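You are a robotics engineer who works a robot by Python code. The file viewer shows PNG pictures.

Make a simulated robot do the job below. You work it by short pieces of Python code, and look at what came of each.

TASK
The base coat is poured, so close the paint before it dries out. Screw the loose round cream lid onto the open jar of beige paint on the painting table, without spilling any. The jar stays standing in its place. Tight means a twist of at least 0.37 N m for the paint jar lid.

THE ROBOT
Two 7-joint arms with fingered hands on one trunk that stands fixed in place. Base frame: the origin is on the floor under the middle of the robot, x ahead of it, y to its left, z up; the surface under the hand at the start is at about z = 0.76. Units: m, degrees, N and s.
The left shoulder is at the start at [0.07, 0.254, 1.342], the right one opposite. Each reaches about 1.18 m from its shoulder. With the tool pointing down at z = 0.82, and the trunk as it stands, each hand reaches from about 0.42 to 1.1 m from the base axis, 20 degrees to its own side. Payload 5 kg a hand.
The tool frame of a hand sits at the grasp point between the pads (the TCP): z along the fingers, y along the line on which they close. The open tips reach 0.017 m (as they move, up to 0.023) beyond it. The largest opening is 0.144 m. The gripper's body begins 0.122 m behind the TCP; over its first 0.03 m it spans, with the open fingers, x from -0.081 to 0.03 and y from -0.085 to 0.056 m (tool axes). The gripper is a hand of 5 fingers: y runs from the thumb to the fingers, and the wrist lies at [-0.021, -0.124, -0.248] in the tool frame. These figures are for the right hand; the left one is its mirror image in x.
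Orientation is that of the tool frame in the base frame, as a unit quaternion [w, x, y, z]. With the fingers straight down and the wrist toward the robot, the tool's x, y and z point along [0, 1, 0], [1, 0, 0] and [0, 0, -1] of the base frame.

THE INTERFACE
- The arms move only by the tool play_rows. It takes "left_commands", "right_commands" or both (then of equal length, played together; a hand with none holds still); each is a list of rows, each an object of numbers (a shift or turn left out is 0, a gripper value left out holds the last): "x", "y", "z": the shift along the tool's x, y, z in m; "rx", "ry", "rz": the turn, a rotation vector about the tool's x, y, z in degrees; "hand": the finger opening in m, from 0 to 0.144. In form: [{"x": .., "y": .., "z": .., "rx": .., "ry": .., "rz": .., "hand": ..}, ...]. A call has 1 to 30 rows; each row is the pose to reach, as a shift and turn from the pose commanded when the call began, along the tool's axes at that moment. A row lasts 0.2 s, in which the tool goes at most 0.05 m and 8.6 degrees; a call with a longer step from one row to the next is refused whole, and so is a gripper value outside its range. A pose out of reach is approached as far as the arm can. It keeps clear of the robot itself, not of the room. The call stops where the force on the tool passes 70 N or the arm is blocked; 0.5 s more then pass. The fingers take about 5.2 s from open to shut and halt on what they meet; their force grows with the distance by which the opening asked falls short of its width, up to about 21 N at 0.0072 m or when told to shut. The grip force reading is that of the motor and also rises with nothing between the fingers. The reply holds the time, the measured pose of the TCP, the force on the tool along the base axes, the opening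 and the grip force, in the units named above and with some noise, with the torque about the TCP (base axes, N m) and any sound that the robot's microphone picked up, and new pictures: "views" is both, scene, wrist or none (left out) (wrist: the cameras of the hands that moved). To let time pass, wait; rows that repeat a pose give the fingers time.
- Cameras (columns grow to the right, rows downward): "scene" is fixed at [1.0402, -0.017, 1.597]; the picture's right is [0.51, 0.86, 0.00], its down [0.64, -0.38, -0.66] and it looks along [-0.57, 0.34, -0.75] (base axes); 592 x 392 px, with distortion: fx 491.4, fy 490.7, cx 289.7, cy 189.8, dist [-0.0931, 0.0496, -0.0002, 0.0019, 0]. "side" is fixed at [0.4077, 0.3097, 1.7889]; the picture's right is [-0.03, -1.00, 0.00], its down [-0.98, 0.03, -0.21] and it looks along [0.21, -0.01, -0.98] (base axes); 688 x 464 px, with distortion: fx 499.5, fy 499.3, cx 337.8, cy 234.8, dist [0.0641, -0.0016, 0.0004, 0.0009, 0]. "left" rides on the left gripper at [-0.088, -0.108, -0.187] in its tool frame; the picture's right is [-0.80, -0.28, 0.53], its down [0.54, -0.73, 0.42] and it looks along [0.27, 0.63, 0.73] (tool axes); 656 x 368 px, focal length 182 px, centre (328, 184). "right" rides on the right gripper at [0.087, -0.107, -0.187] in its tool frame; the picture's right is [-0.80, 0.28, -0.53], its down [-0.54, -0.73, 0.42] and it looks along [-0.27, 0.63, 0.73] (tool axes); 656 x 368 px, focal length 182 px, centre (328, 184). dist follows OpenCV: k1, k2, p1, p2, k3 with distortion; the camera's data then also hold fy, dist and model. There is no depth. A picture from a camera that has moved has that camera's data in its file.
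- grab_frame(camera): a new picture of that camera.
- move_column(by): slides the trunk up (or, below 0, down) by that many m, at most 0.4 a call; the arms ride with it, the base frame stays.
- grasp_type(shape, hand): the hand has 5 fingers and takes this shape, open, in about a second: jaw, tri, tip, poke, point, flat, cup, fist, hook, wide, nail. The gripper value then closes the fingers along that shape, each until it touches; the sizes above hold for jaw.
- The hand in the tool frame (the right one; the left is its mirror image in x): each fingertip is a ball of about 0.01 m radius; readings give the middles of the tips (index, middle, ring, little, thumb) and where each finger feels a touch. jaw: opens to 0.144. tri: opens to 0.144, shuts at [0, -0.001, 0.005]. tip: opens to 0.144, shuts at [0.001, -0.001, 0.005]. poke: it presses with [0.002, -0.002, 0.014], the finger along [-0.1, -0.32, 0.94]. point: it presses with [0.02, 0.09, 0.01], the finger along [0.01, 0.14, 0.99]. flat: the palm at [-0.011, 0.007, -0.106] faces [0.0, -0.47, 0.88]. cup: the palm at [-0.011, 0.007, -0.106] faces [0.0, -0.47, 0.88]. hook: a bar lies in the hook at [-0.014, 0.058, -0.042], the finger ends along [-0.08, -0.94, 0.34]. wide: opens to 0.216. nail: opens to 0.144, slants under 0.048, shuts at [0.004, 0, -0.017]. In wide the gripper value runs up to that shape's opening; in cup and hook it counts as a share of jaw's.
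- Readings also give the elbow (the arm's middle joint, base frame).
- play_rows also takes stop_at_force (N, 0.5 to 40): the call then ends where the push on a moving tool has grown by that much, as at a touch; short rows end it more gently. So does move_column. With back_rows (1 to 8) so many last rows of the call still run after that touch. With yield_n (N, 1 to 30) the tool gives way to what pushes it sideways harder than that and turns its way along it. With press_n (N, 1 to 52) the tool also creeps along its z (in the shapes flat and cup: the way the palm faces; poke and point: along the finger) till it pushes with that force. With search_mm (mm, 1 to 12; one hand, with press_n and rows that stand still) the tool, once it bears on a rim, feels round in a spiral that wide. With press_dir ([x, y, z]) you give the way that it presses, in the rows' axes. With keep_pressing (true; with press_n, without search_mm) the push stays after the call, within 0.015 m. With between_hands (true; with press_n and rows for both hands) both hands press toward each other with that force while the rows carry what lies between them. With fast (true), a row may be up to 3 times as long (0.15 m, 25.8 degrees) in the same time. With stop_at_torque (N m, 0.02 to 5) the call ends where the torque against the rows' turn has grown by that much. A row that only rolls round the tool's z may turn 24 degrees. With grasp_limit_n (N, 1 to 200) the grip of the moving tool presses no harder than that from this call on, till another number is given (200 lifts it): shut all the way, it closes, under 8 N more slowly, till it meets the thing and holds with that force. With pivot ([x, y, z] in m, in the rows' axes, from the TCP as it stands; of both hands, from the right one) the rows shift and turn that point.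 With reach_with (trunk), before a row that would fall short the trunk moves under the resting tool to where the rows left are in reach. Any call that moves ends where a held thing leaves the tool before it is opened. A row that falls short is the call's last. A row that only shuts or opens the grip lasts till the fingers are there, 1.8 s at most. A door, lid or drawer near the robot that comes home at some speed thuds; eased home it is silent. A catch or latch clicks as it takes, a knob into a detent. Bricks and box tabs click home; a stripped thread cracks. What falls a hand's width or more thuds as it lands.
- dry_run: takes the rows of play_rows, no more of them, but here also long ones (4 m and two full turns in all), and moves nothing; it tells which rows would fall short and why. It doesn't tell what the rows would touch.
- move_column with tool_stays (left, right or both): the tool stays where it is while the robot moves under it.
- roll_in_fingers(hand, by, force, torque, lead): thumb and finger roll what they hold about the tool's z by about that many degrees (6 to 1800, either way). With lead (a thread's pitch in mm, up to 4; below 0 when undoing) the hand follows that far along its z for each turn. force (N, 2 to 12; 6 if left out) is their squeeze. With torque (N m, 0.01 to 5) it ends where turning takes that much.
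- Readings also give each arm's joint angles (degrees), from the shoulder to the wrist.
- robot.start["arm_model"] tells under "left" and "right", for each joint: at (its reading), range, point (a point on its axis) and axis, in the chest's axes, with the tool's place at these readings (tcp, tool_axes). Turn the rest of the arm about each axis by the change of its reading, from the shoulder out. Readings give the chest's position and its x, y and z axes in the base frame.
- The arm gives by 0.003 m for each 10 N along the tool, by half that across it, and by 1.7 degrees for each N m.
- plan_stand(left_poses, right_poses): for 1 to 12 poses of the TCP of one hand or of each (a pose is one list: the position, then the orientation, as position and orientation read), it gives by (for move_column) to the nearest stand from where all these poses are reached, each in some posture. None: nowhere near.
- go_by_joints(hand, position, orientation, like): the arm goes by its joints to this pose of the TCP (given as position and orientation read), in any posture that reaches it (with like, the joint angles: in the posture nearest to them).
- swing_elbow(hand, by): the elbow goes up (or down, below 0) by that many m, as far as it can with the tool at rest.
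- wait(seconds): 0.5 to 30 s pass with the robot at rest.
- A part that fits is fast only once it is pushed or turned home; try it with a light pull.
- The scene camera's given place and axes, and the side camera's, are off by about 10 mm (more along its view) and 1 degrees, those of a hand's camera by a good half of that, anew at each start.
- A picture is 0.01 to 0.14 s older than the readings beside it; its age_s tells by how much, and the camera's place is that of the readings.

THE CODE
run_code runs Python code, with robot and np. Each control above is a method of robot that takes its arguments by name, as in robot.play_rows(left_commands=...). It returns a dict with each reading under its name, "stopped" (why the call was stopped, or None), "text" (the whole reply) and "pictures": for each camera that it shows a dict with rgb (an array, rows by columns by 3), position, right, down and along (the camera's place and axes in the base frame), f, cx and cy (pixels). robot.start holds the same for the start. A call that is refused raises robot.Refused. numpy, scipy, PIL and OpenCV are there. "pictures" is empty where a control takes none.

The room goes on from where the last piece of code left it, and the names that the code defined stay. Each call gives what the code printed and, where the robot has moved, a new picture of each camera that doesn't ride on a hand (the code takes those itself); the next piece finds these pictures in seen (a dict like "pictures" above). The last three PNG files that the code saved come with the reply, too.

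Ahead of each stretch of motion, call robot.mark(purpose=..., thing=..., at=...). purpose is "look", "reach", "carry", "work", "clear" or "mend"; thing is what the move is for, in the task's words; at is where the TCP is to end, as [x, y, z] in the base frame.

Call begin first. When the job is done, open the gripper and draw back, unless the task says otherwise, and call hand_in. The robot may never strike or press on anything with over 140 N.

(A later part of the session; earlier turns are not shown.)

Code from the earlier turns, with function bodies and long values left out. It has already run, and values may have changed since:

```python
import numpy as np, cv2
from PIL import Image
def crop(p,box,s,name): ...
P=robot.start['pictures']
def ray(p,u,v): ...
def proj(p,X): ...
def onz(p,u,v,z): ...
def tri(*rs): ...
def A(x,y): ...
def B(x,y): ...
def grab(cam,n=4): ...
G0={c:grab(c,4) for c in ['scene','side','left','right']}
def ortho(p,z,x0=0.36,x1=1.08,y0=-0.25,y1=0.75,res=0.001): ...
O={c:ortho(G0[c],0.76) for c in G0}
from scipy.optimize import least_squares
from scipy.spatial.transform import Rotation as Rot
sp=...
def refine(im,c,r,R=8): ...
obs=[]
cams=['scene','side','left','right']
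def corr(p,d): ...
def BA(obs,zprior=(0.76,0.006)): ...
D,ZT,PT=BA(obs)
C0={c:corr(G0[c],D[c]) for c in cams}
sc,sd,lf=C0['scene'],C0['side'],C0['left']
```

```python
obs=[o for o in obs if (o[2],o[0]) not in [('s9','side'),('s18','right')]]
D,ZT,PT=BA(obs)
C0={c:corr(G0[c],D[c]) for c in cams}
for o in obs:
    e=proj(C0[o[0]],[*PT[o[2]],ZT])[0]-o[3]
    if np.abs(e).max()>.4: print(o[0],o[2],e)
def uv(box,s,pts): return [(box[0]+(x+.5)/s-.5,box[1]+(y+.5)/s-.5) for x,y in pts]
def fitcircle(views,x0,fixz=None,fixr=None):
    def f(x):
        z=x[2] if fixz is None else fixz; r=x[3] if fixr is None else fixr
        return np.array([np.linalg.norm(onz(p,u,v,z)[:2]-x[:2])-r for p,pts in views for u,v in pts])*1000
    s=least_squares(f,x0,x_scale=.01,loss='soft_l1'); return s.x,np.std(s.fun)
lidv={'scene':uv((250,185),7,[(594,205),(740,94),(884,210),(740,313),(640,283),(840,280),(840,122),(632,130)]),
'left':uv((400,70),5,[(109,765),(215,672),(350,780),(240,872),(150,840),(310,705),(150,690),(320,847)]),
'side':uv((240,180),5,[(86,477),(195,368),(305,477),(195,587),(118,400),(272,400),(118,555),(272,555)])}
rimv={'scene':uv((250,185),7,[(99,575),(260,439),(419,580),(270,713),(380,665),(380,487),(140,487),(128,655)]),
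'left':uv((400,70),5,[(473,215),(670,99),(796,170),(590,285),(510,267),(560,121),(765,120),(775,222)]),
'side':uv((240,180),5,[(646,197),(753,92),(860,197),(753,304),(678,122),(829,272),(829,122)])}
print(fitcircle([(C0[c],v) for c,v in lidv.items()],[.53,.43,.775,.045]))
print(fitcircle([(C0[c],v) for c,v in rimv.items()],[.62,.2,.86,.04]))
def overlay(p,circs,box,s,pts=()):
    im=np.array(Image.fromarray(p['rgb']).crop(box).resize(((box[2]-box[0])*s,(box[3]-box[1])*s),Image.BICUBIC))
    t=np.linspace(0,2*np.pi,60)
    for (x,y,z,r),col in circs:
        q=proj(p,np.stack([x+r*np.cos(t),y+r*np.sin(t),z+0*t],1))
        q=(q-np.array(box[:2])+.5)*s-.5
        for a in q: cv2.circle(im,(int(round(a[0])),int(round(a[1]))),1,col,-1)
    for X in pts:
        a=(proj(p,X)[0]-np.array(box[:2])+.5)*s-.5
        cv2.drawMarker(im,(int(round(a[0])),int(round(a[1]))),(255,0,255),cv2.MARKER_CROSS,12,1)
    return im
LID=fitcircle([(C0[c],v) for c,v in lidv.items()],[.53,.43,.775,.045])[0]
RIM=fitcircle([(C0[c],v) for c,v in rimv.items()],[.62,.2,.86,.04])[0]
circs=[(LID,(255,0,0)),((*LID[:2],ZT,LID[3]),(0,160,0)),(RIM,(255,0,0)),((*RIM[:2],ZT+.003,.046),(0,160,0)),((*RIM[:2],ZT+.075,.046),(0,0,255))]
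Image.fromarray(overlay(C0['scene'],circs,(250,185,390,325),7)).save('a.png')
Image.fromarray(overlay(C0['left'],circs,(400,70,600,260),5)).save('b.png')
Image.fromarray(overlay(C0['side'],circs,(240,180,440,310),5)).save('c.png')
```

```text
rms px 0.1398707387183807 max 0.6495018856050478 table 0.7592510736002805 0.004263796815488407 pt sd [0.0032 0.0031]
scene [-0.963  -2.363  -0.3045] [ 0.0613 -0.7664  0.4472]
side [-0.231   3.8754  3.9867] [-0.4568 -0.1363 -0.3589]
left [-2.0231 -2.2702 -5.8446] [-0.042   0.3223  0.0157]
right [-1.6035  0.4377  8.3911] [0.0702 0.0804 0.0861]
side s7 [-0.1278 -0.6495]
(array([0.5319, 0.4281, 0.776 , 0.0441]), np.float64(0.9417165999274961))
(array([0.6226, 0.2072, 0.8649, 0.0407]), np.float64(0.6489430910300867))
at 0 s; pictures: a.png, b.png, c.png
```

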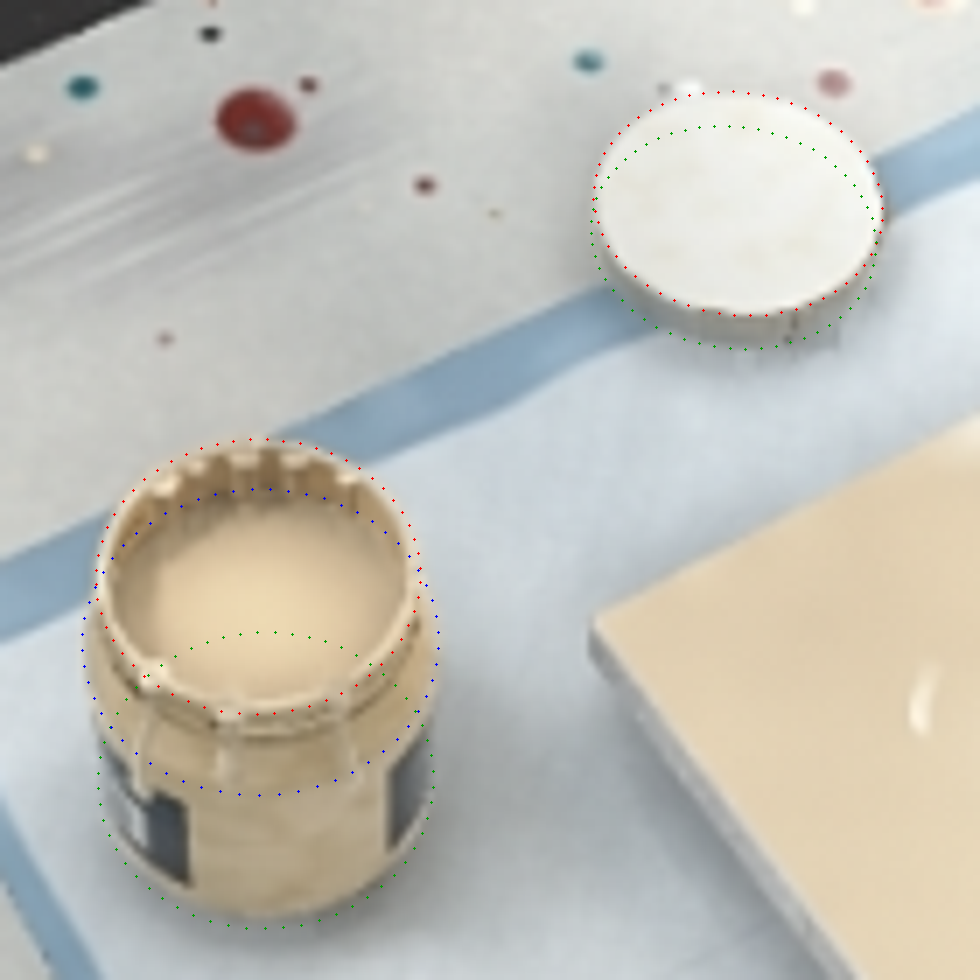

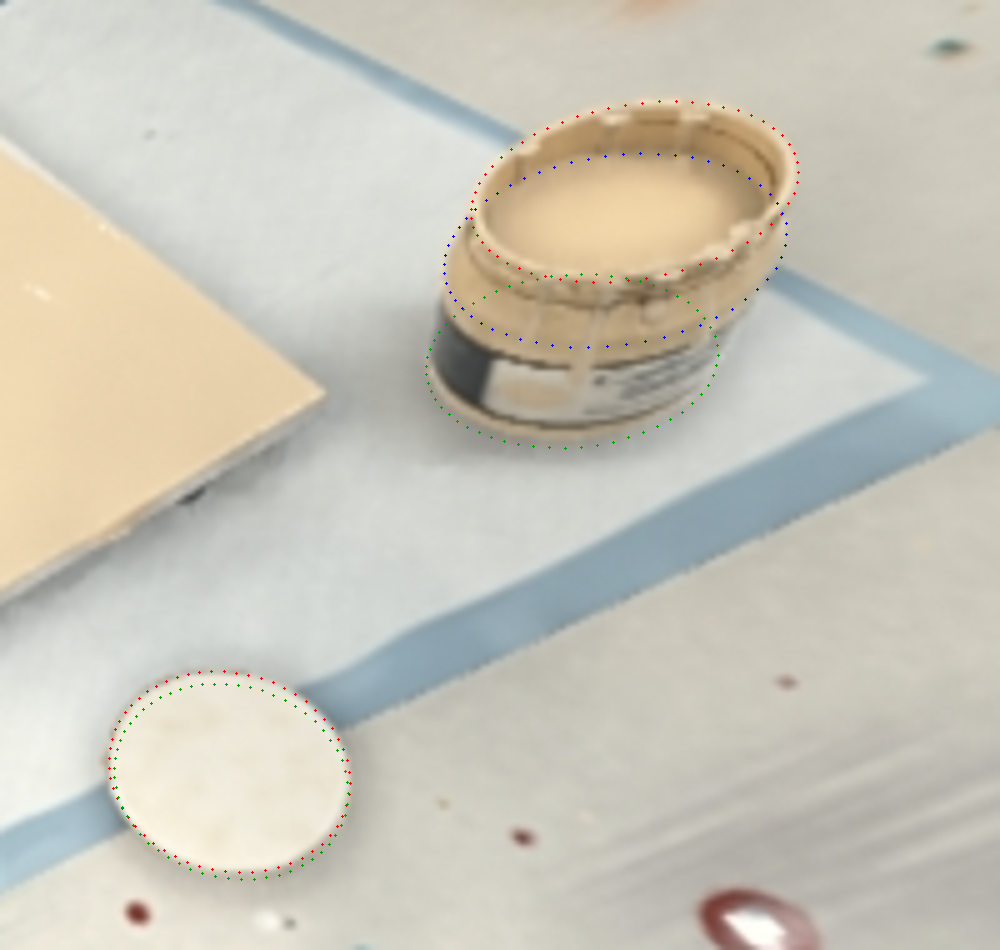

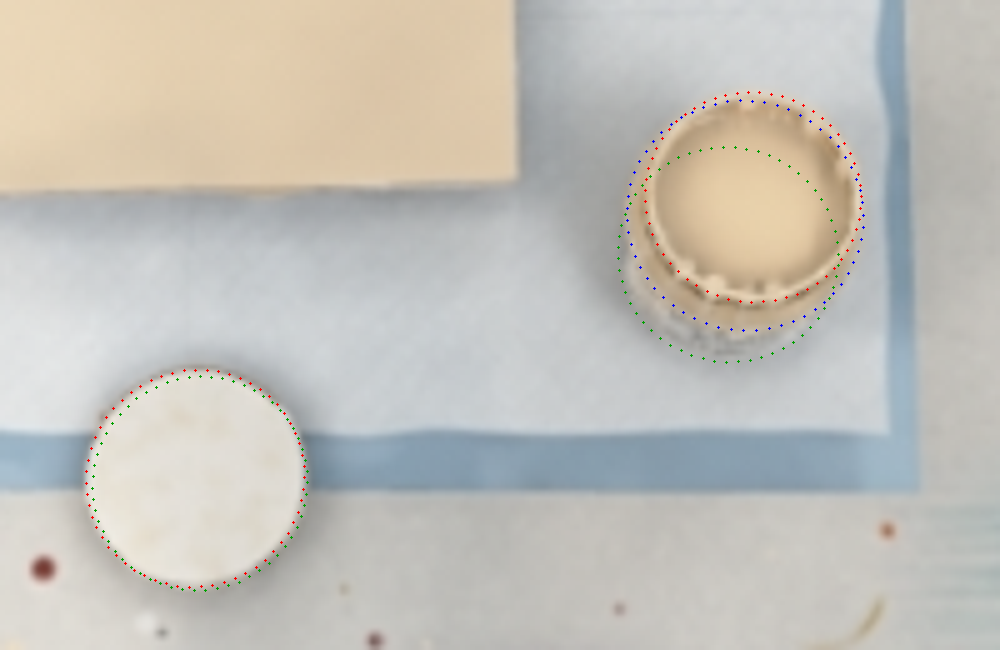

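```python
def q2R(q): return Rot.from_quat([q[1],q[2],q[3],q[0]]).as_matrix()
def R2q(R): q=Rot.from_matrix(R).as_quat(); return [q[3],q[0],q[1],q[2]]
Rd=np.array([[0,1,0],[1,0,0],[0,0,-1.]])
def Rz(a): return Rot.from_euler('z',a,degrees=True).as_matrix()
def down(phi): return Rz(phi)@Rd
def sideR(az,th):
    a,t=np.radians([az,th]); h=np.array([np.cos(a),np.sin(a),0]); up=np.array([0,0,1.])
    z=h*np.cos(t)-up*np.sin(t); x=up*np.cos(t)+h*np.sin(t)
    return np.stack([x,np.cross(z,x),z],1)
last=robot.start
CMD={h:(np.array(last[h+'_position']),q2R(last[h+'_orientation'])) for h in ['left','right']}
def row(h,p,R,hand=None):
    p0,R0=CMD[h]; d=R0.T@(np.array(p)-p0); r=Rot.from_matrix(R0.T@R).as_rotvec(degrees=True)
    o=dict(x=d[0],y=d[1],z=d[2],rx=r[0],ry=r[1],rz=r[2])
    if hand is not None: o['hand']=hand
    return {k:float(v) for k,v in o.items()}
J=RIM[:2].copy()
for start in [30,60,90]:
    rows=[row('left',[*LID[:2],0.85],down(0)),row('left',[*LID[:2],0.785],down(0)),row('left',[*LID[:2],0.9],down(0)),row('left',[*J,0.9],down(start))]+[row('left',[*J,0.875],down(a)) for a in range(start,-181,-15)]
    r=robot.dry_run(left_commands=rows); print(start,list(enumerate(range(start,-181,-15),5)),r['text'],'\n')
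for az,th in [(90,20),(75,20),(100,20)]:
    R=sideR(az,th)
    rows=[row('right',np.array([*J,0.85])-0.12*R[:,2],R),row('right',[*J,0.815],R)]
    r=robot.dry_run(right_commands=rows); print(az,th,r,'\n')
```

```text
30 [(5, 30), (6, 15), (7, 0), (8, -15), (9, -30), (10, -45), (11, -60), (12, -75), (13, -90), (14, -105), (15, -120), (16, -135), (17, -150), (18, -165), (19, -180)] every row is in reach
left fingertips at the last pose, as now bent (base frame): [[0.54, 0.215, 0.872], [0.539, 0.19, 0.871], [0.538, 0.167, 0.877], [0.541, 0.145, 0.903], [0.704, 0.205, 0.875]] 

60 [(5, 60), (6, 45), (7, 30), (8, 15), (9, 0), (10, -15), (11, -30), (12, -45), (13, -60), (14, -75), (15, -90), (16, -105), (17, -120), (18, -135), (19, -150), (20, -165), (21, -180)] every row is in reach
left fingertips at the last pose, as now bent (base frame): [[0.54, 0.215, 0.872], [0.539, 0.19, 0.871], [0.538, 0.167, 0.877], [0.541, 0.145, 0.903], [0.704, 0.205, 0.875]] 

90 [(5, 90), (6, 75), (7, 60), (8, 45), (9, 30), (10, 15), (11, 0), (12, -15), (13, -30), (14, -45), (15, -60), (16, -75), (17, -90), (18, -105), (19, -120), (20, -135), (21, -150), (22, -165), (23, -180)] every row is in reach
left fingertips at the last pose, as now bent (base frame): [[0.54, 0.215, 0.872], [0.539, 0.19, 0.871], [0.538, 0.167, 0.877], [0.541, 0.145, 0.903], [0.704, 0.205, 0.875]] 

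90 20 {'stopped': None, 'text': 'every row is in reach\nright fingertips at the last pose, as now bent (base frame): [[0.703, 0.215, 0.824], [0.704, 0.207, 0.8], [0.705, 0.194, 0.78], [0.702, 0.162, 0.768], [0.539, 0.21, 0.816]]', 'every row is in reach': '', 'right fingertips at the last pose, as now bent (base frame)': [[0.703, 0.215, 0.824], [0.704, 0.207, 0.8], [0.705, 0.194, 0.78], [0.702, 0.162, 0.768], [0.539, 0.21, 0.816]], 'pictures': {}} 

75 20 {'stopped': None, 'text': 'every row is in reach\nright fingertips at the last pose, as now bent (base frame): [[0.702, 0.193, 0.824], [0.701, 0.186, 0.8], [0.699, 0.173, 0.78], [0.688, 0.143, 0.768], [0.543, 0.231, 0.816]]', 'every row is in reach': '', 'right fingertips at the last pose, as now bent (base frame)': [[0.702, 0.193, 0.824], [0.701, 0.186, 0.8], [0.699, 0.173, 0.78], [0.688, 0.143, 0.768], [0.543, 0.231, 0.816]], 'pictures': {}} 

100 20 {'stopped': None, 'text': 'every row is in reach\nright fingertips at the last pose, as now bent (base frame): [[0.701, 0.229, 0.824], [0.703, 0.221, 0.8], [0.706, 0.208, 0.78], [0.709, 0.176, 0.768], [0.54, 0.195, 0.816]]', 'every row is in reach': '', 'right fingertips at the last pose, as now bent (base frame)': [[0.701, 0.229, 0.824], [0.703, 0.221, 0.8], [0.706, 0.208, 0.78], [0.709, 0.176, 0.768], [0.54, 0.195, 0.816]], 'pictures': {}}
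at 0 s; pictures: scene, side
```

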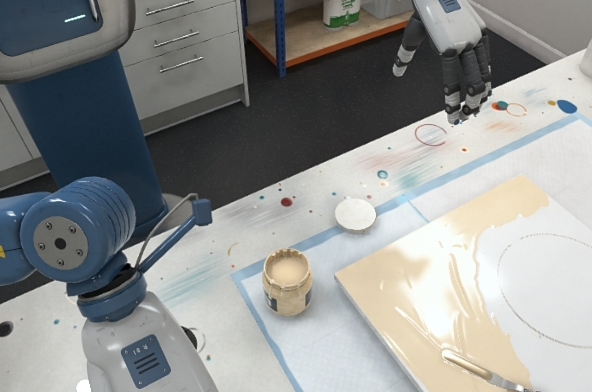

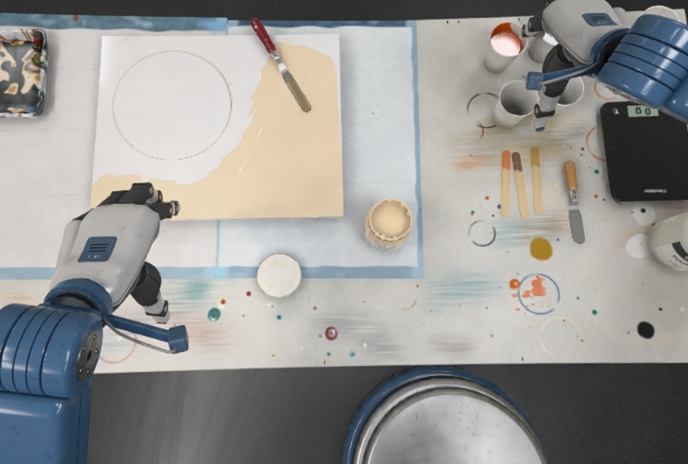

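```python
robot.mark(purpose="reach",thing="cream lid",at=[float(LID[0]),float(LID[1]),0.78])
r=robot.grasp_type(shape='tri',hand='left'); last=r
print(r['text'])
g=grab('scene',2); crop(g,(370,0,520,140),6,'a.png')
g=grab('side',2); crop(g,(0,160,220,400),4,'b.png')
g=grab('left',2); crop(g,(0,0,656,368),2,'c.png')
```

```text
time: 0.9
left_position: [0.5273, 0.5692, 1.0435]
left_orientation: [-0.001, 0.707, 0.707, -0.001]
left_ft_force: [-0.1, -0.3, -0.1]
left_torque: [-0.01, 0.0, -0.02]
left_gripper_width: 0.1419
left_grasp_force: 0.2
left_shape: tri
left_fingertips: [[-0.0111, 0.0815, 0.0049], [0.0125, 0.082, 0.0062], [0.037, -0.0099, -0.0749], [0.0528, -0.0126, -0.0785], [0.0004, -0.0826, 0.0028]]
left_joint angles: [-18.1, 54.8, 36.4, 126.4, 60.2, -83.4, 12.2]
left_elbow: [0.0174, 0.6466, 1.0936]
right_position: [0.8327, -0.029, 1.0015]
right_orientation: [0.0, 0.707, 0.708, -0.001]
right_ft_force: [1.4, 0.2, 0.1]
right_torque: [0.01, -0.03, -0.04]
right_gripper_width: 0.1439
right_grasp_force: 0.1
right_shape: jaw
right_fingertips: [[0.0095, 0.0814, 0.0053], [-0.0162, 0.0822, 0.0062], [-0.0389, 0.083, -0.0004], [-0.0607, 0.0795, -0.0252], [-0.0002, -0.0827, 0.0032]]
right_joint angles: [68.8, 24.9, -71.7, 93.1, 38.0, -82.3, 63.0]
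right_elbow: [0.4814, -0.4203, 1.1935]
trunk travel left (down, up): [-0.44, 0.5]
chest position: [0.0057, 0.0023, 1.3421]
chest axes: [[1.0, 0.0, -0.0046], [0.0, 1.0, -0.002], [0.0046, 0.002, 1.0]]
at 1 s; pictures: scene, side, a.png, b.png, c.png
```

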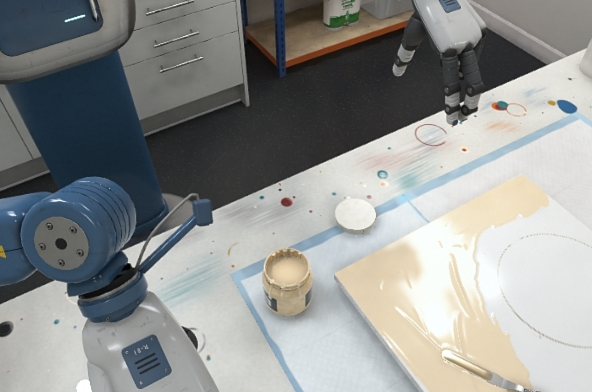

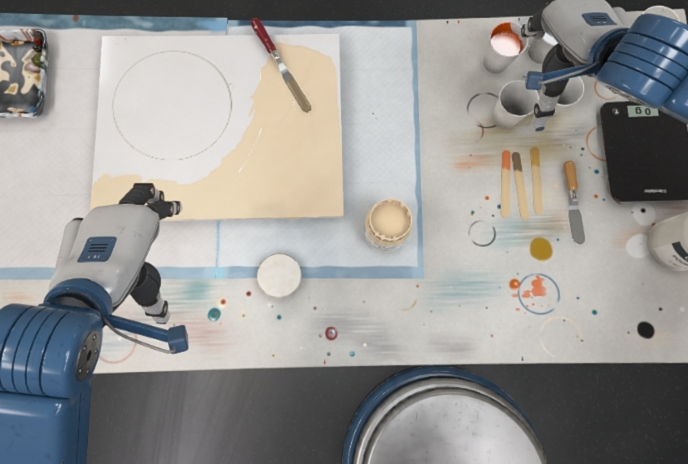

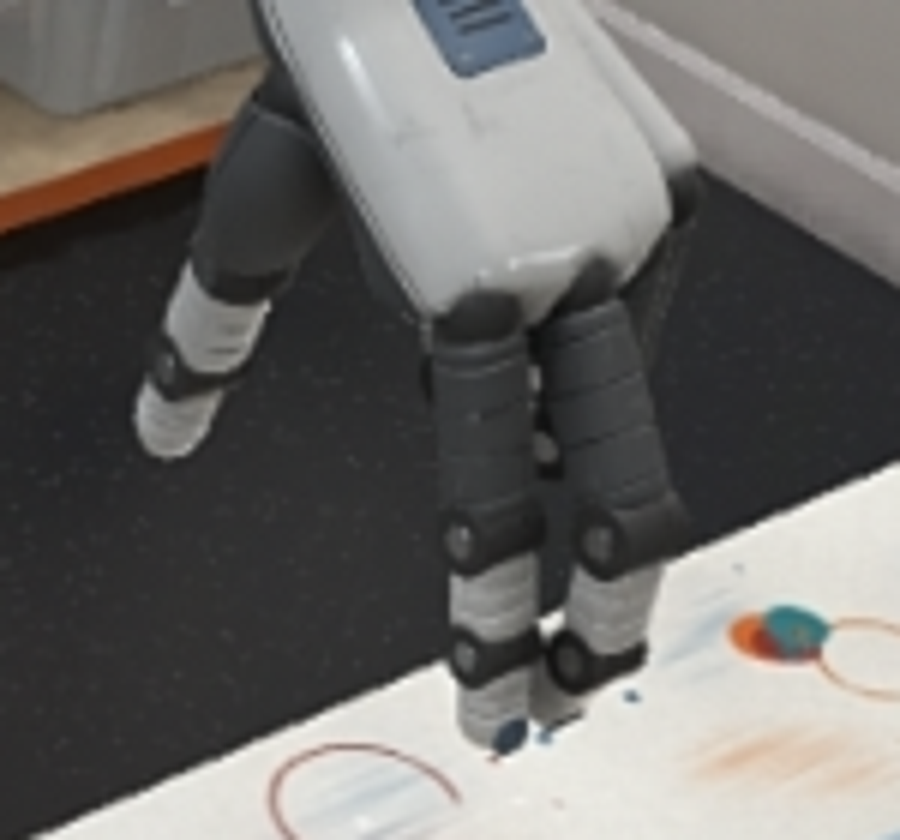

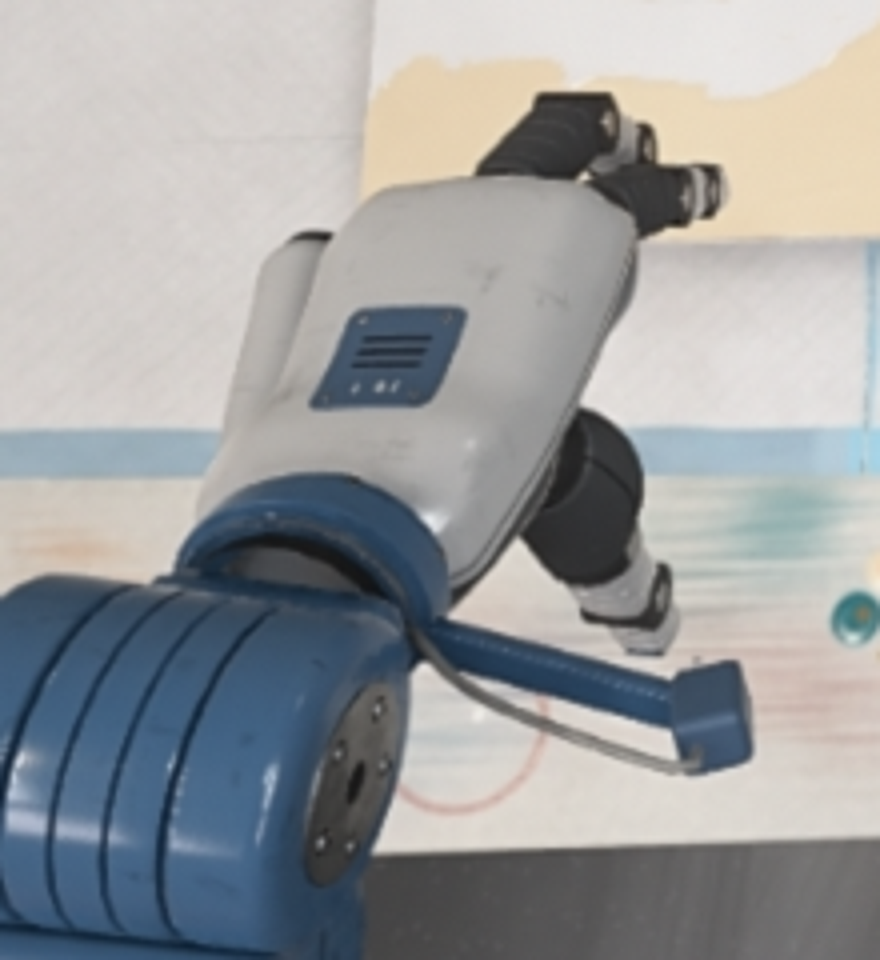

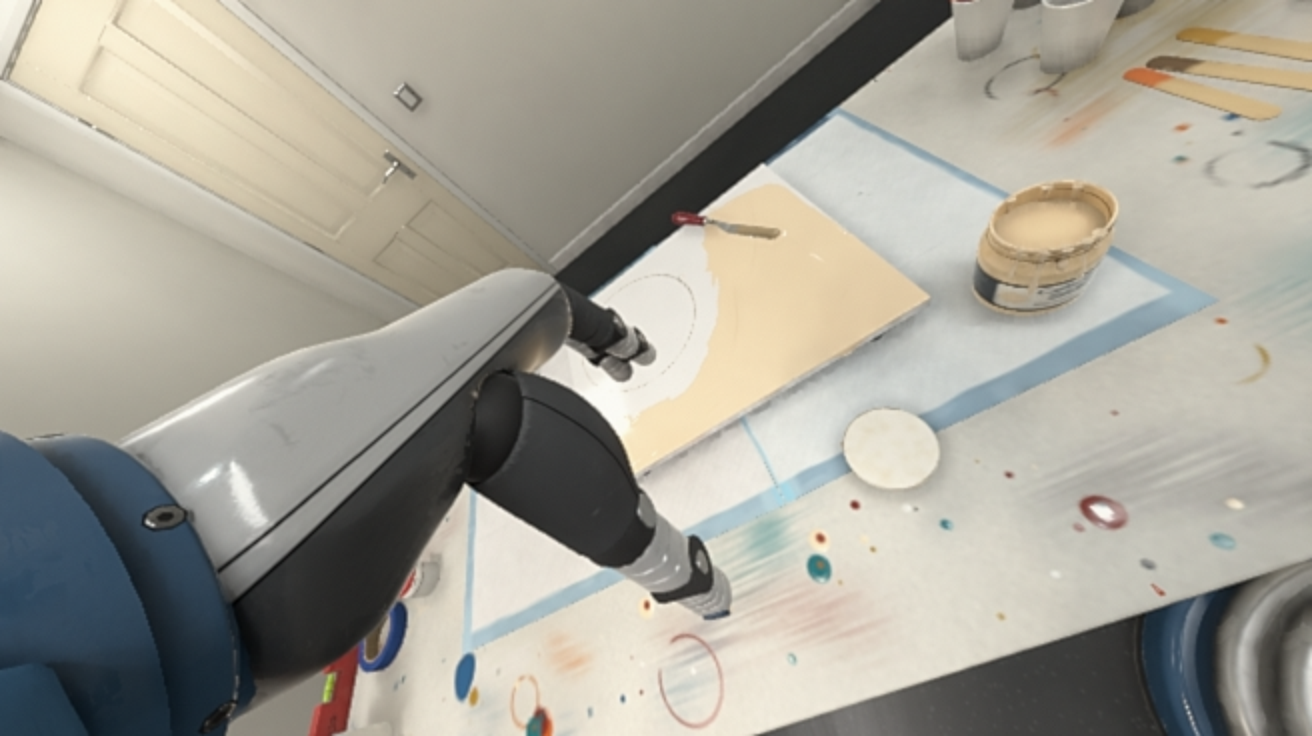

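```python
from scipy.spatial.transform import Slerp
from scipy.special import comb
def bez(pts,t):
    n=len(pts)-1; return sum(comb(n,i)*t**i*(1-t)**(n-i)*np.array(p,float) for i,p in enumerate(pts))
def ease(t,a=0.25):
    v=1/(1-a)
    return v*t*t/(2*a) if t<a else (1-v*(1-t)**2/(2*a) if t>1-a else v*(t-a/2))
def path(h,pts,R,n):
    p0,R0=CMD[h]; sl=Slerp([0,1],Rot.from_matrix([R0,R]))
    return [(bez([p0]+list(pts),ease(i/n)),sl(min(1,ease(i/n))).as_matrix()) for i in range(1,n+1)]
def steps(h,poses):
    ps=[CMD[h]]+poses
    return max(np.linalg.norm(a[0]-b[0]) for a,b in zip(ps,ps[1:])),max(np.degrees(Rot.from_matrix(a[1].T@b[1]).magnitude()) for a,b in zip(ps,ps[1:]))
def meas(h,r=None):
    r=r or last; return np.array(r[h+'_position']),q2R(r[h+'_orientation'])
def show(r,hs=('left','right')):
    for l in r['text'].split('\n'):
        if l.startswith(('chest axes','trunk')) : continue
        if any(l.startswith(h+'_') for h in ('left','right') if h not in hs): continue
        print(l)
def play(h,poses,hand=None,resync=False,**kw):
    global last
    hs=hand if isinstance(hand,(list,np.ndarray)) else [hand]*len(poses)
    r=robot.play_rows(**{h+'_commands':[row(h,p,R,g) for (p,R),g in zip(poses,hs)]},**kw); last=r
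    CMD[h]=meas(h) if (r['stopped'] or resync) else (np.array(poses[-1][0],float),poses[-1][1])
    m=meas(h); print('stopped:',r['stopped'],'| off target mm',(m[0]-poses[-1][0])*1000,'deg',Rot.from_matrix(m[1]@poses[-1][1].T).as_rotvec(degrees=True))
    return r
ps=path('left',[[*LID[:2],0.95],[*LID[:2],0.825]],down(20),12)
print(steps('left',ps))
r=play('left',ps,hand=0.108); show(r,['left'])
G1={c:grab(c,3) for c in ['scene','side','left']}; r1=r
Image.fromarray(overlay(corr(G1['left'],D['left']),circs,(0,0,656,368),2,[[*v,ZT] for v in PT.values()])).save('a.png')
```

```text
(np.float64(0.03303613459907795), np.float64(2.222294451768475))
stopped: None | off target mm [-1.9566  0.0722  2.4   ] deg [-0.0938  0.0657 -0.1435]
time: 4.5
left_position: [0.5299, 0.4282, 0.8274]
left_orientation: [0.0, 0.575, 0.819, -0.001]
left_ft_force: [-0.1, -0.4, 1.2]
left_torque: [-0.03, -0.01, 0.02]
left_gripper_width: 0.1089
left_grasp_force: 0.1
left_shape: tri
left_fingertips: [[-0.0118, 0.0646, 0.0061], [0.0128, 0.0634, 0.0059], [0.035, -0.01, -0.0777], [0.0521, -0.0113, -0.0864], [0.0011, -0.0646, 0.003]]
left_joint angles: [-15.9, 38.8, 2.3, 129.3, 15.0, -78.3, 41.7]
left_elbow: [0.0054, 0.5489, 0.9822]
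left joints allow a turn about the tool's z of: [240.0, -90.0]
chest position: [0.0049, 0.0027, 1.342]
at 4 s; pictures: scene, side, a.png
```

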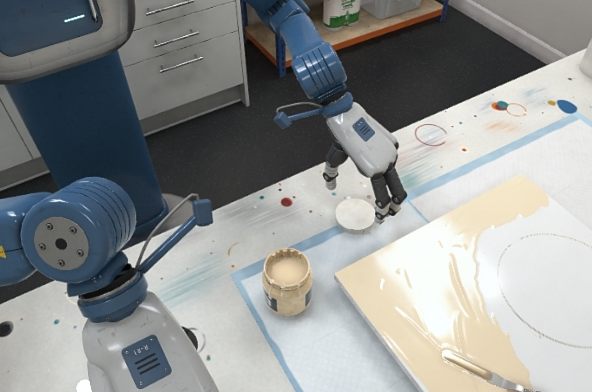

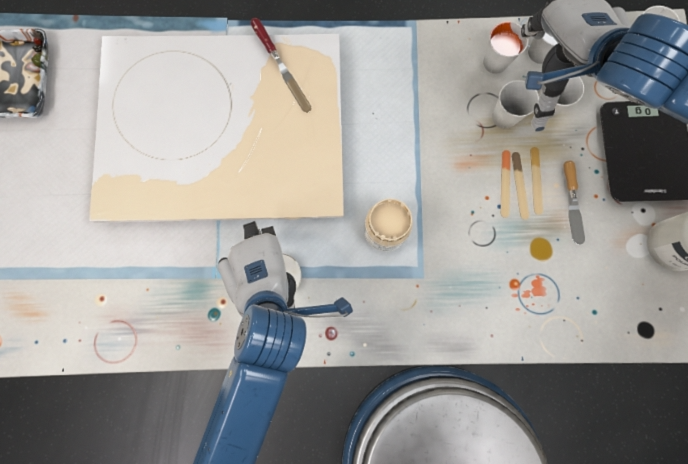

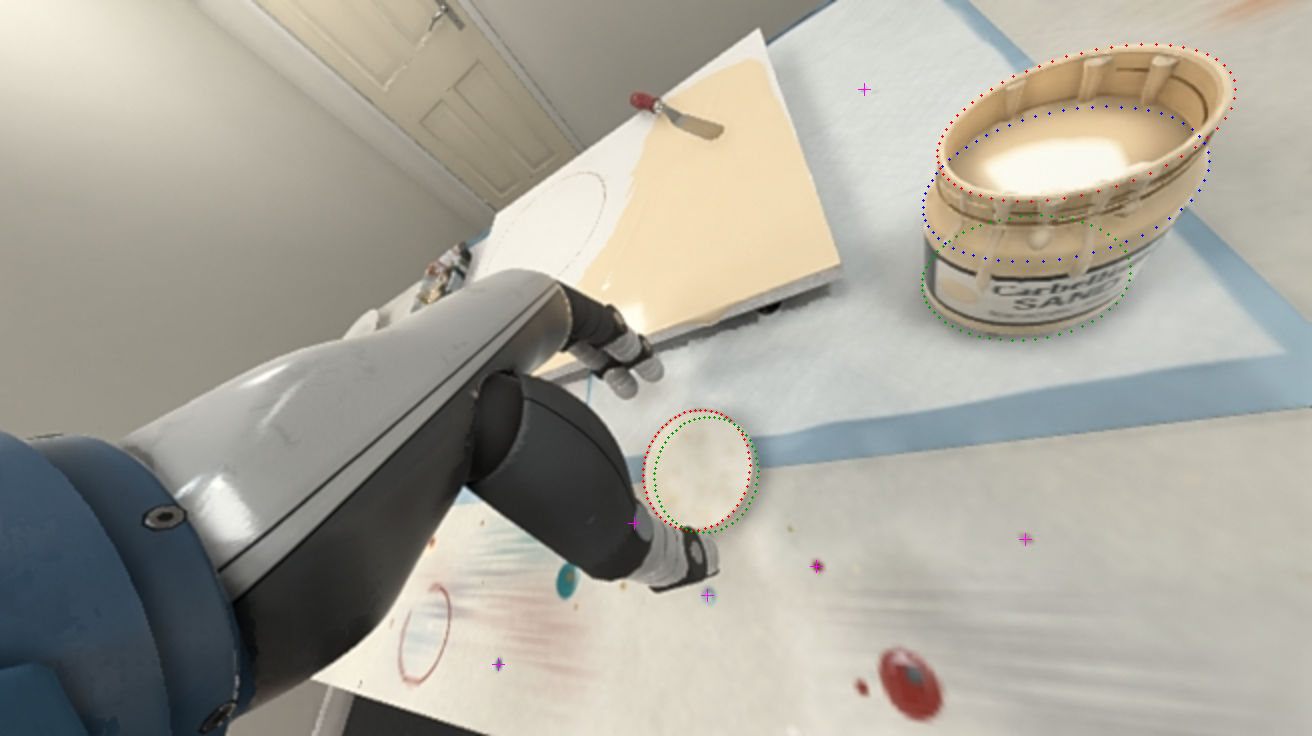

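```python
def addobs(cam,p,names,maxd=3):
    q=corr(p,D[cam]); Oo=ortho(q,ZT); out=[]
    for n in names:
        x,y=PT[n]; c,r=(0.75-y)*1000,(1.08-x)*1000
        t=refine(Oo,c,r)
        if t is None: continue
        c2,r2,m=t; print(n,round(c2-c,1),round(r2-r,1),round(m),end=' | ')
        if np.hypot(c2-c,r2-r)<maxd: out.append((cam,p,n,proj(q,[1.08-r2*.001,0.75-c2*.001,ZT])[0]))
    print(); return out
obs+=addobs('left',G1['left'],['s2','s3','s4','s9','s13'])
D,ZT,PT=BA(obs)
C0={c:corr(G0[c],D[c]) for c in cams}
LID=fitcircle([(C0[c],v) for c,v in lidv.items()],[.53,.43,.775,.045])[0]
RIM=fitcircle([(C0[c],v) for c,v in rimv.items()],[.62,.2,.86,.04])[0]
print(LID,RIM)
def tips(h,r):
    p,R=meas(h,r); return np.array(r[h+'_fingertips'])@R.T+p
def ballov(p,T,box,s,cs=(),rad=0.01):
    im=overlay(p,cs,box,s,T)
    for X in T:
        d=X-p['position']; d/=np.linalg.norm(d); a=np.cross(d,[0,0,1]); a/=np.linalg.norm(a); b=np.cross(d,a)
        t=np.linspace(0,2*np.pi,30)[:,None]
        q=(proj(p,X+rad*(np.cos(t)*a+np.sin(t)*b))-np.array(box[:2])+.5)*s-.5
        for e in q: cv2.circle(im,(int(round(e[0])),int(round(e[1]))),1,(0,255,255),-1)
    return im
T=tips('left',r1)[[0,1,4]]
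cs=[(LID,(255,0,0))]
Image.fromarray(ballov(corr(G1['scene'],D['scene']),T,(300,130,420,245),8,cs)).save('a.png')
Image.fromarray(ballov(corr(G1['left'],D['left']),T,(260,130,420,310),6,cs)).save('b.png')
cs=[(RIM,(255,0,0)),((*RIM[:2],ZT+.008,.045),(0,160,0)),((*RIM[:2],ZT+.078,.045),(0,0,255))]
Image.fromarray(overlay(corr(G1['left'],D['left']),cs,(440,10,640,190),5)).save('c.png')
```

```text
s2 0.8 -2.0 110 | s3 0.5 0.0 228 | s4 0.2 -0.2 72 | s9 1.0 0.0 217 | s13 -0.5 0.7 73 | 
rms px 0.1739269735882995 max 0.8592174784938607 table 0.757962872688946 0.0029405115779832253 pt sd [0.0022 0.0018]
scene [-0.9253 -2.036  -1.8046] [ 0.0644 -0.7585  0.4404]
side [-0.5302  3.4916  2.4702] [-0.4914 -0.1449 -0.3668]
left [-2.7669 -1.561  -5.9666] [-0.0602  0.3309  0.0216]
right [-1.4118  0.4566  8.5064] [0.1191 0.0663 0.0573]
[0.5316 0.4289 0.7748 0.0442] [0.6227 0.2074 0.8639 0.0408]
at 4 s; pictures: a.png, b.png, c.png
```

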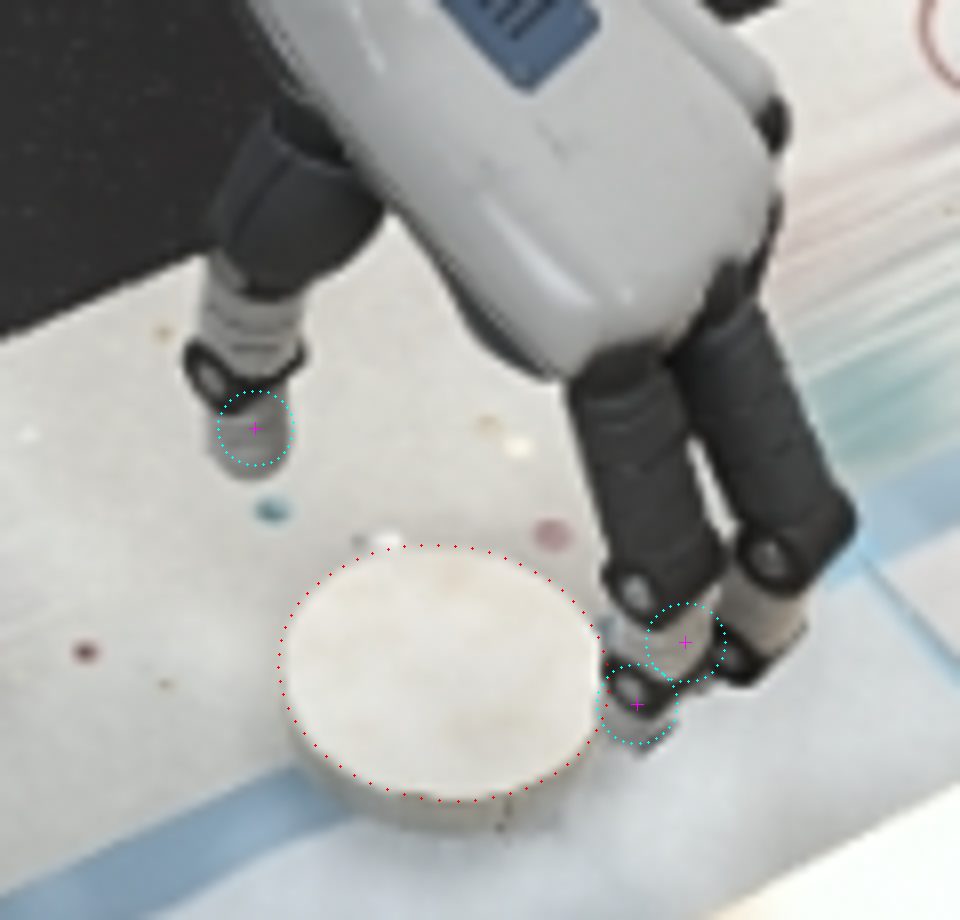

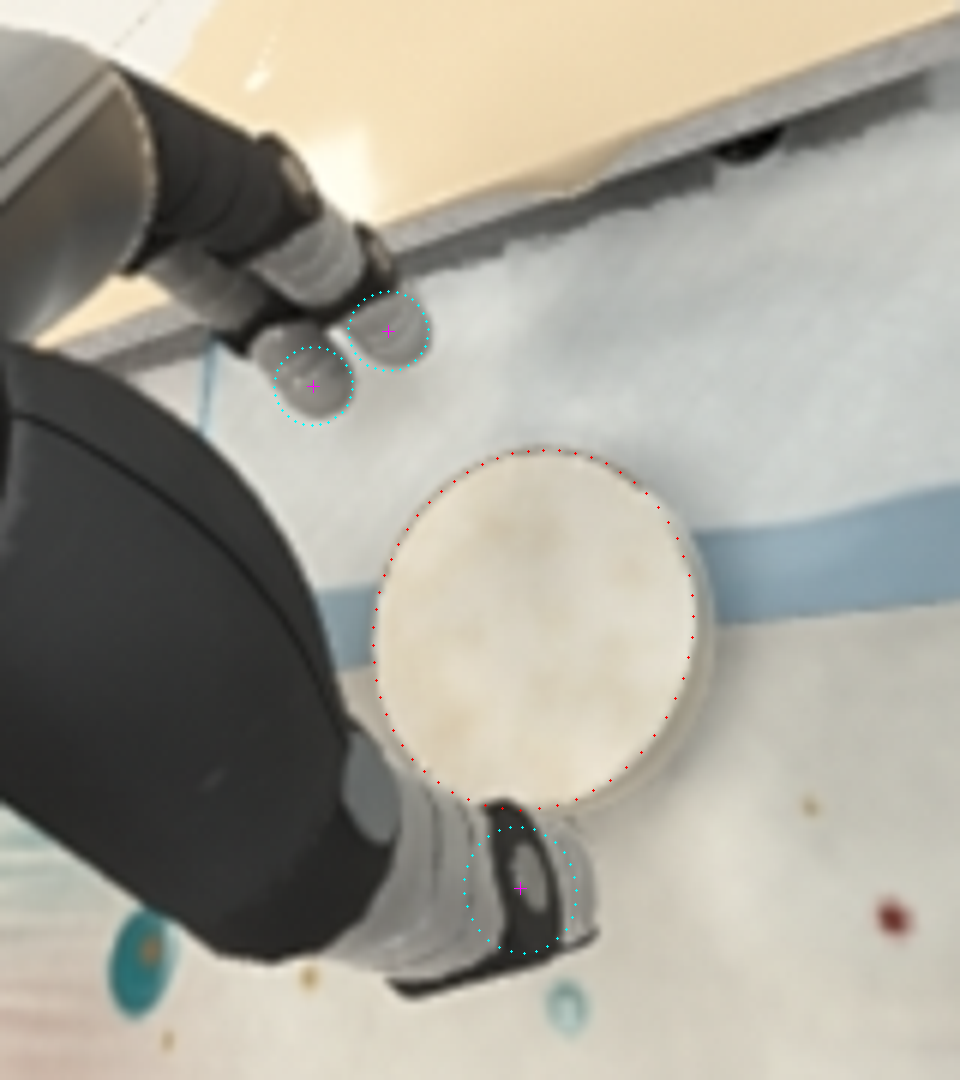

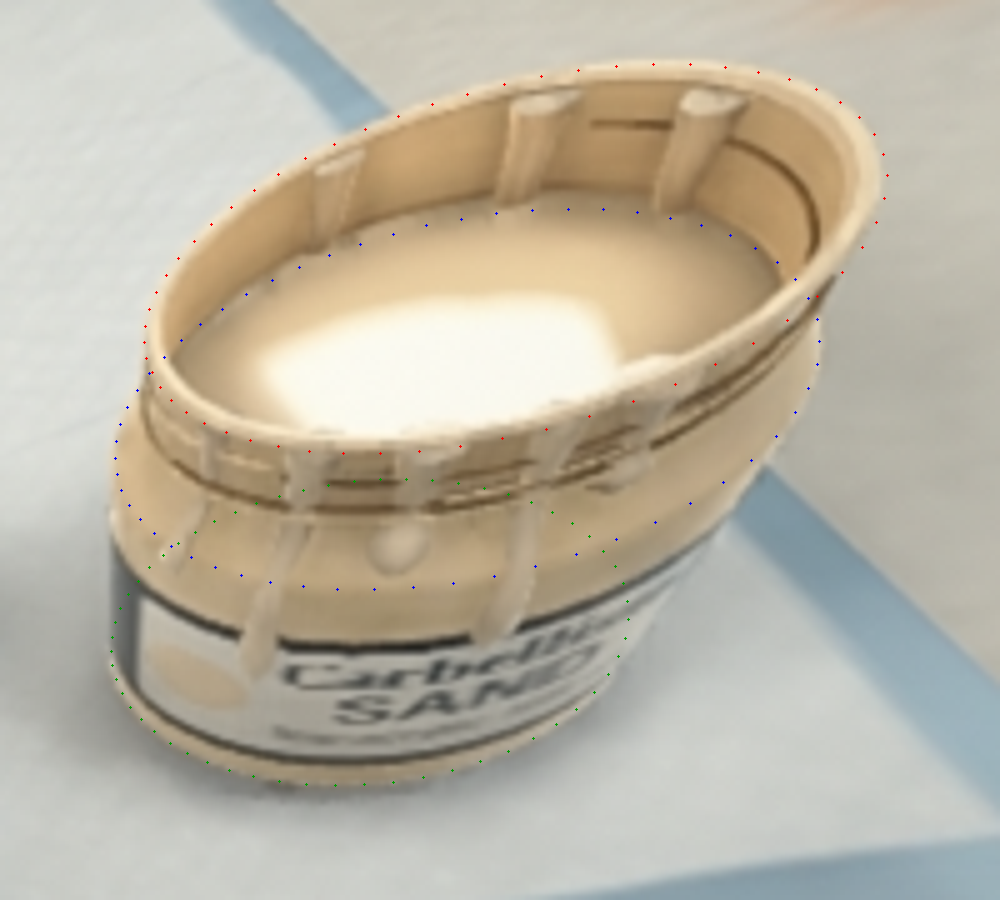

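```python
R=down(20); c=np.array([*LID[:2],0])-R@np.array([0.0007,-0.0005,0])
zs=list(np.linspace(0.821,0.785,9))+list(np.arange(0.783,0.7675,-0.0012))
ps=[(np.array([c[0],c[1],z]),R) for z in zs]
r=play('left',ps,stop_at_force=3); show(r,['left'])
G2={c:grab(c,3) for c in ['scene','left']}; r2=r
T=tips('left',r)[[0,1,4]]; print(T)
cs=[(LID,(255,0,0))]
Image.fromarray(ballov(corr(G2['scene'],D['scene']),T,(300,150,420,265),8,cs)).save('a.png')
Image.fromarray(ballov(corr(G2['left'],D['left']),T,(260,130,420,310),6,cs)).save('b.png')
```

```text
stopped: stopped in row 20 (left hand): the force on the tool changed by as much as was asked; the commanded pose now lies on the row's line, as far along as the tool got | off target mm [-1.553  -1.3302  8.5   ] deg [-0.0376 -0.2534 -0.0497]
time: 9.0
left_position: [0.5308, 0.4271, 0.7771]
left_orientation: [0.002, 0.574, 0.819, 0.001]
left_ft_force: [-1.0, 0.2, 1.5]
left_torque: [0.06, -0.08, 0.05]
left_gripper_width: 0.1088
left_grasp_force: 0.0
left_shape: tri
left_fingertips: [[-0.0118, 0.0646, 0.0061], [0.0123, 0.0642, 0.0053], [0.035, -0.01, -0.0777], [0.0521, -0.0113, -0.0864], [0.0011, -0.0646, 0.003]]
left_touch: [-, [0.0187, 0.0646, 0.0173], -, -, -]
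left_joint angles: [-17.5, 36.4, 0.2, 124.7, 11.1, -72.0, 41.4]
left_elbow: [-0.0143, 0.5331, 0.9729]
left joints allow a turn about the tool's z of: [240.0, -90.0]
chest position: [0.0047, 0.0025, 1.342]
stopped in row 20 (left hand): the force on the tool changed by as much as was asked; the commanded pose now lies on the row's line, as far along as the tool got
[[0.5956 0.438  0.7713]
 [0.587  0.4606 0.772 ]
 [0.4697 0.4061 0.7738]]
at 9 s; pictures: scene, side, a.png, b.png
```

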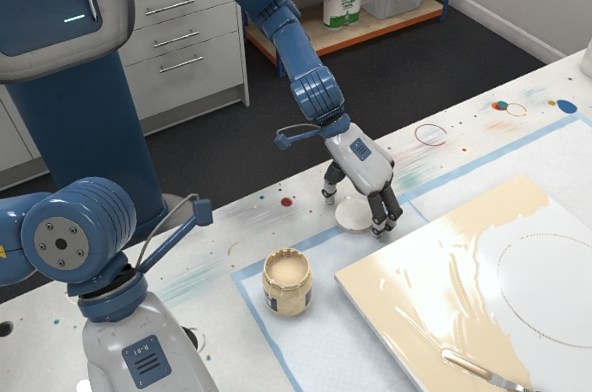

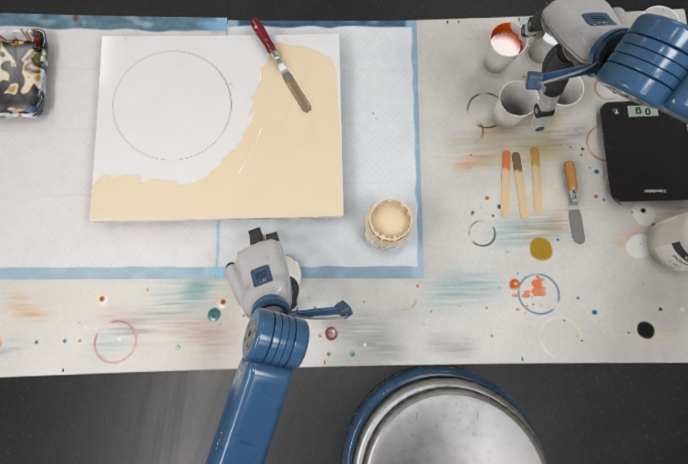

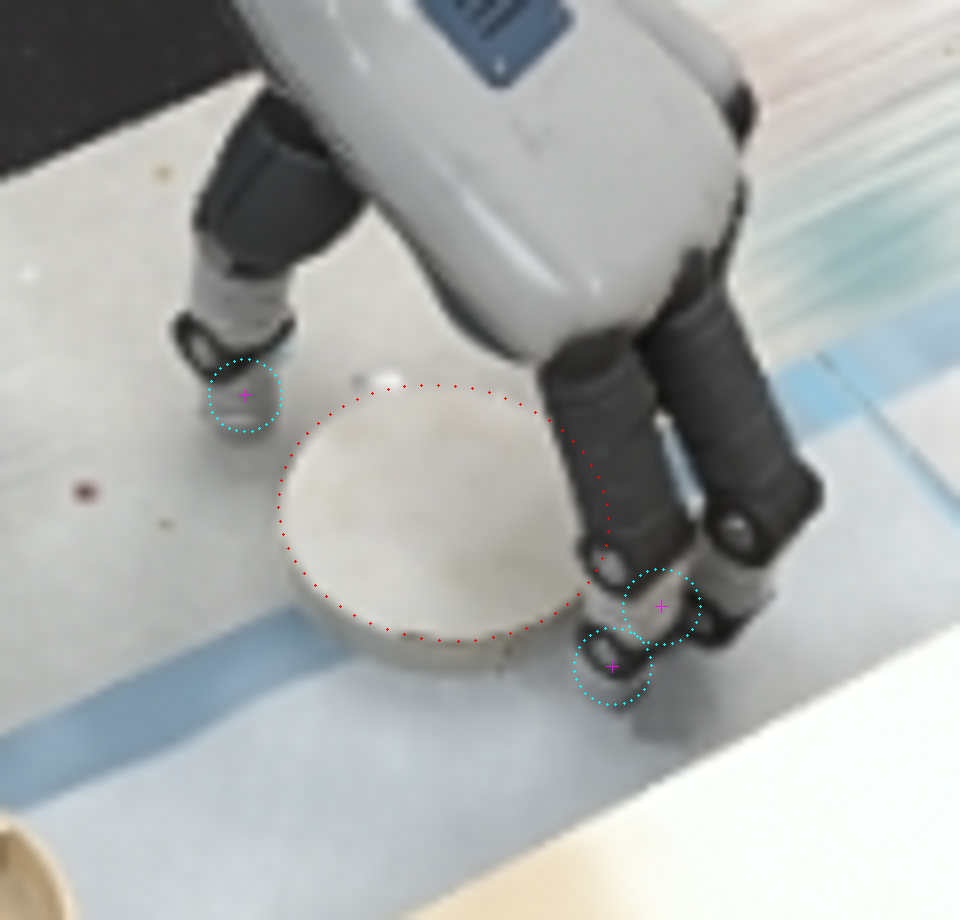

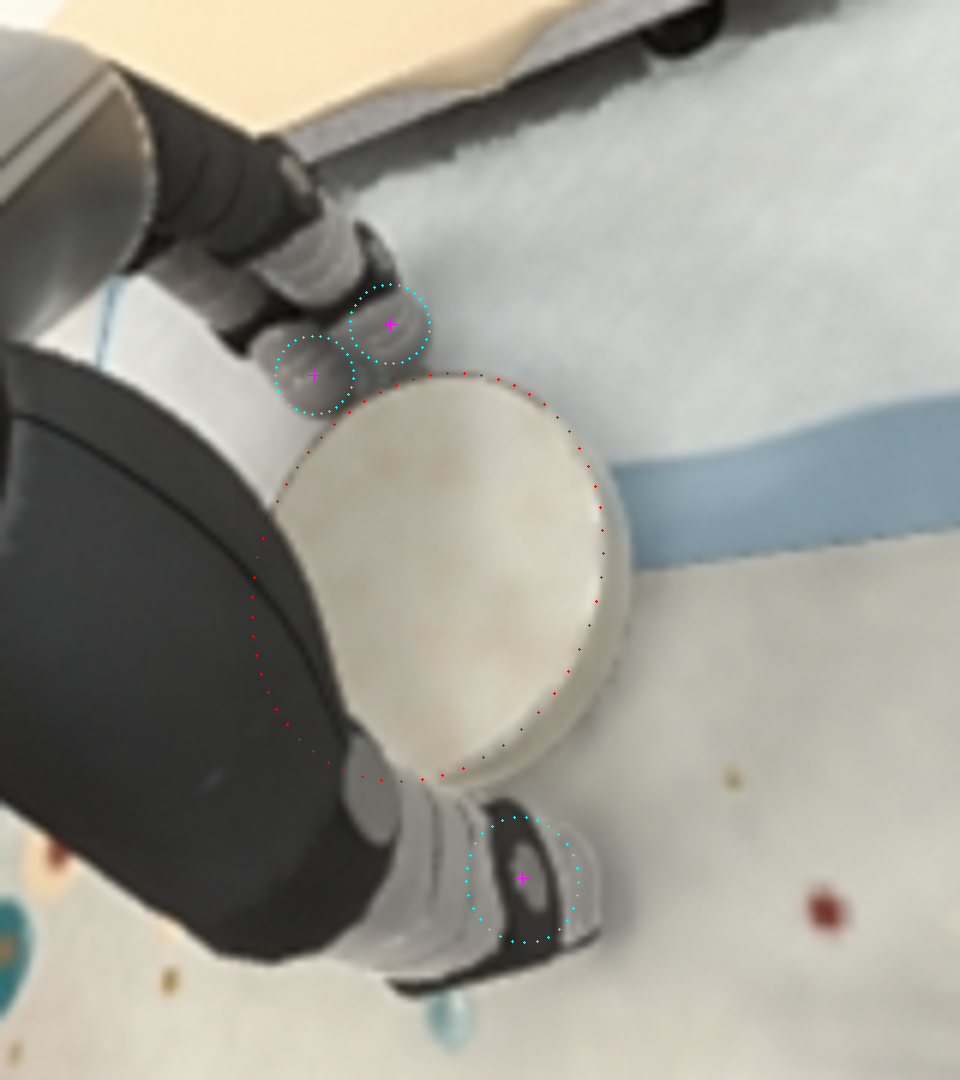

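```python
CMD['left']=(np.array([c[0],c[1],0.7771]),down(20))
p0=CMD['left'][0]
r=play('left',[(p0,down(20))]*2,hand=0.07); show(r,['left'])
G3={k:grab(k,3) for k in ['scene','left']}; r3=r
T=tips('left',r)[[0,1,4]]; print(T)
Image.fromarray(ballov(corr(G3['scene'],D['scene']),T,(300,150,420,265),8,cs)).save('a.png')
Image.fromarray(ballov(corr(G3['left'],D['left']),T,(260,130,420,310),6,cs)).save('b.png')
```

```text
stopped: None | off target mm [-1.953  -1.8302  0.4   ] deg [-0.0376 -0.2535 -0.2094]
time: 10.7
left_position: [0.5304, 0.4266, 0.7775]
left_orientation: [0.002, 0.575, 0.818, 0.001]
left_ft_force: [1.7, -0.7, 1.8]
left_mean force: [0.92, -0.27, 1.6]
left_torque: [0.02, -0.12, -0.03]
left_gripper_width: 0.0798
left_grasp_force: 20.5
left_shape: tri
left_fingertips: [[-0.0128, 0.05, 0.0053], [0.0127, 0.0501, 0.0047], [0.0349, -0.0095, -0.0884], [0.0513, -0.0092, -0.0964], [-0.0002, -0.052, 0.0048]]
left_touch: [[-0.0126, 0.0431, 0.0051], [0.0108, 0.0432, 0.0056], -, -, [-0.0014, -0.0438, 0.0038]]
left_joint angles: [-17.6, 36.4, 0.3, 124.8, 11.2, -72.0, 41.4]
left_elbow: [-0.0079, 0.5312, 0.9728]
left joints allow a turn about the tool's z of: [240.0, -90.0]
chest position: [0.0049, 0.0025, 1.342]
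[[0.5818 0.4315 0.7724]
 [0.5733 0.4555 0.773 ]
 [0.4816 0.4088 0.7725]]
at 12 s; pictures: scene, side, a.png, b.png
```

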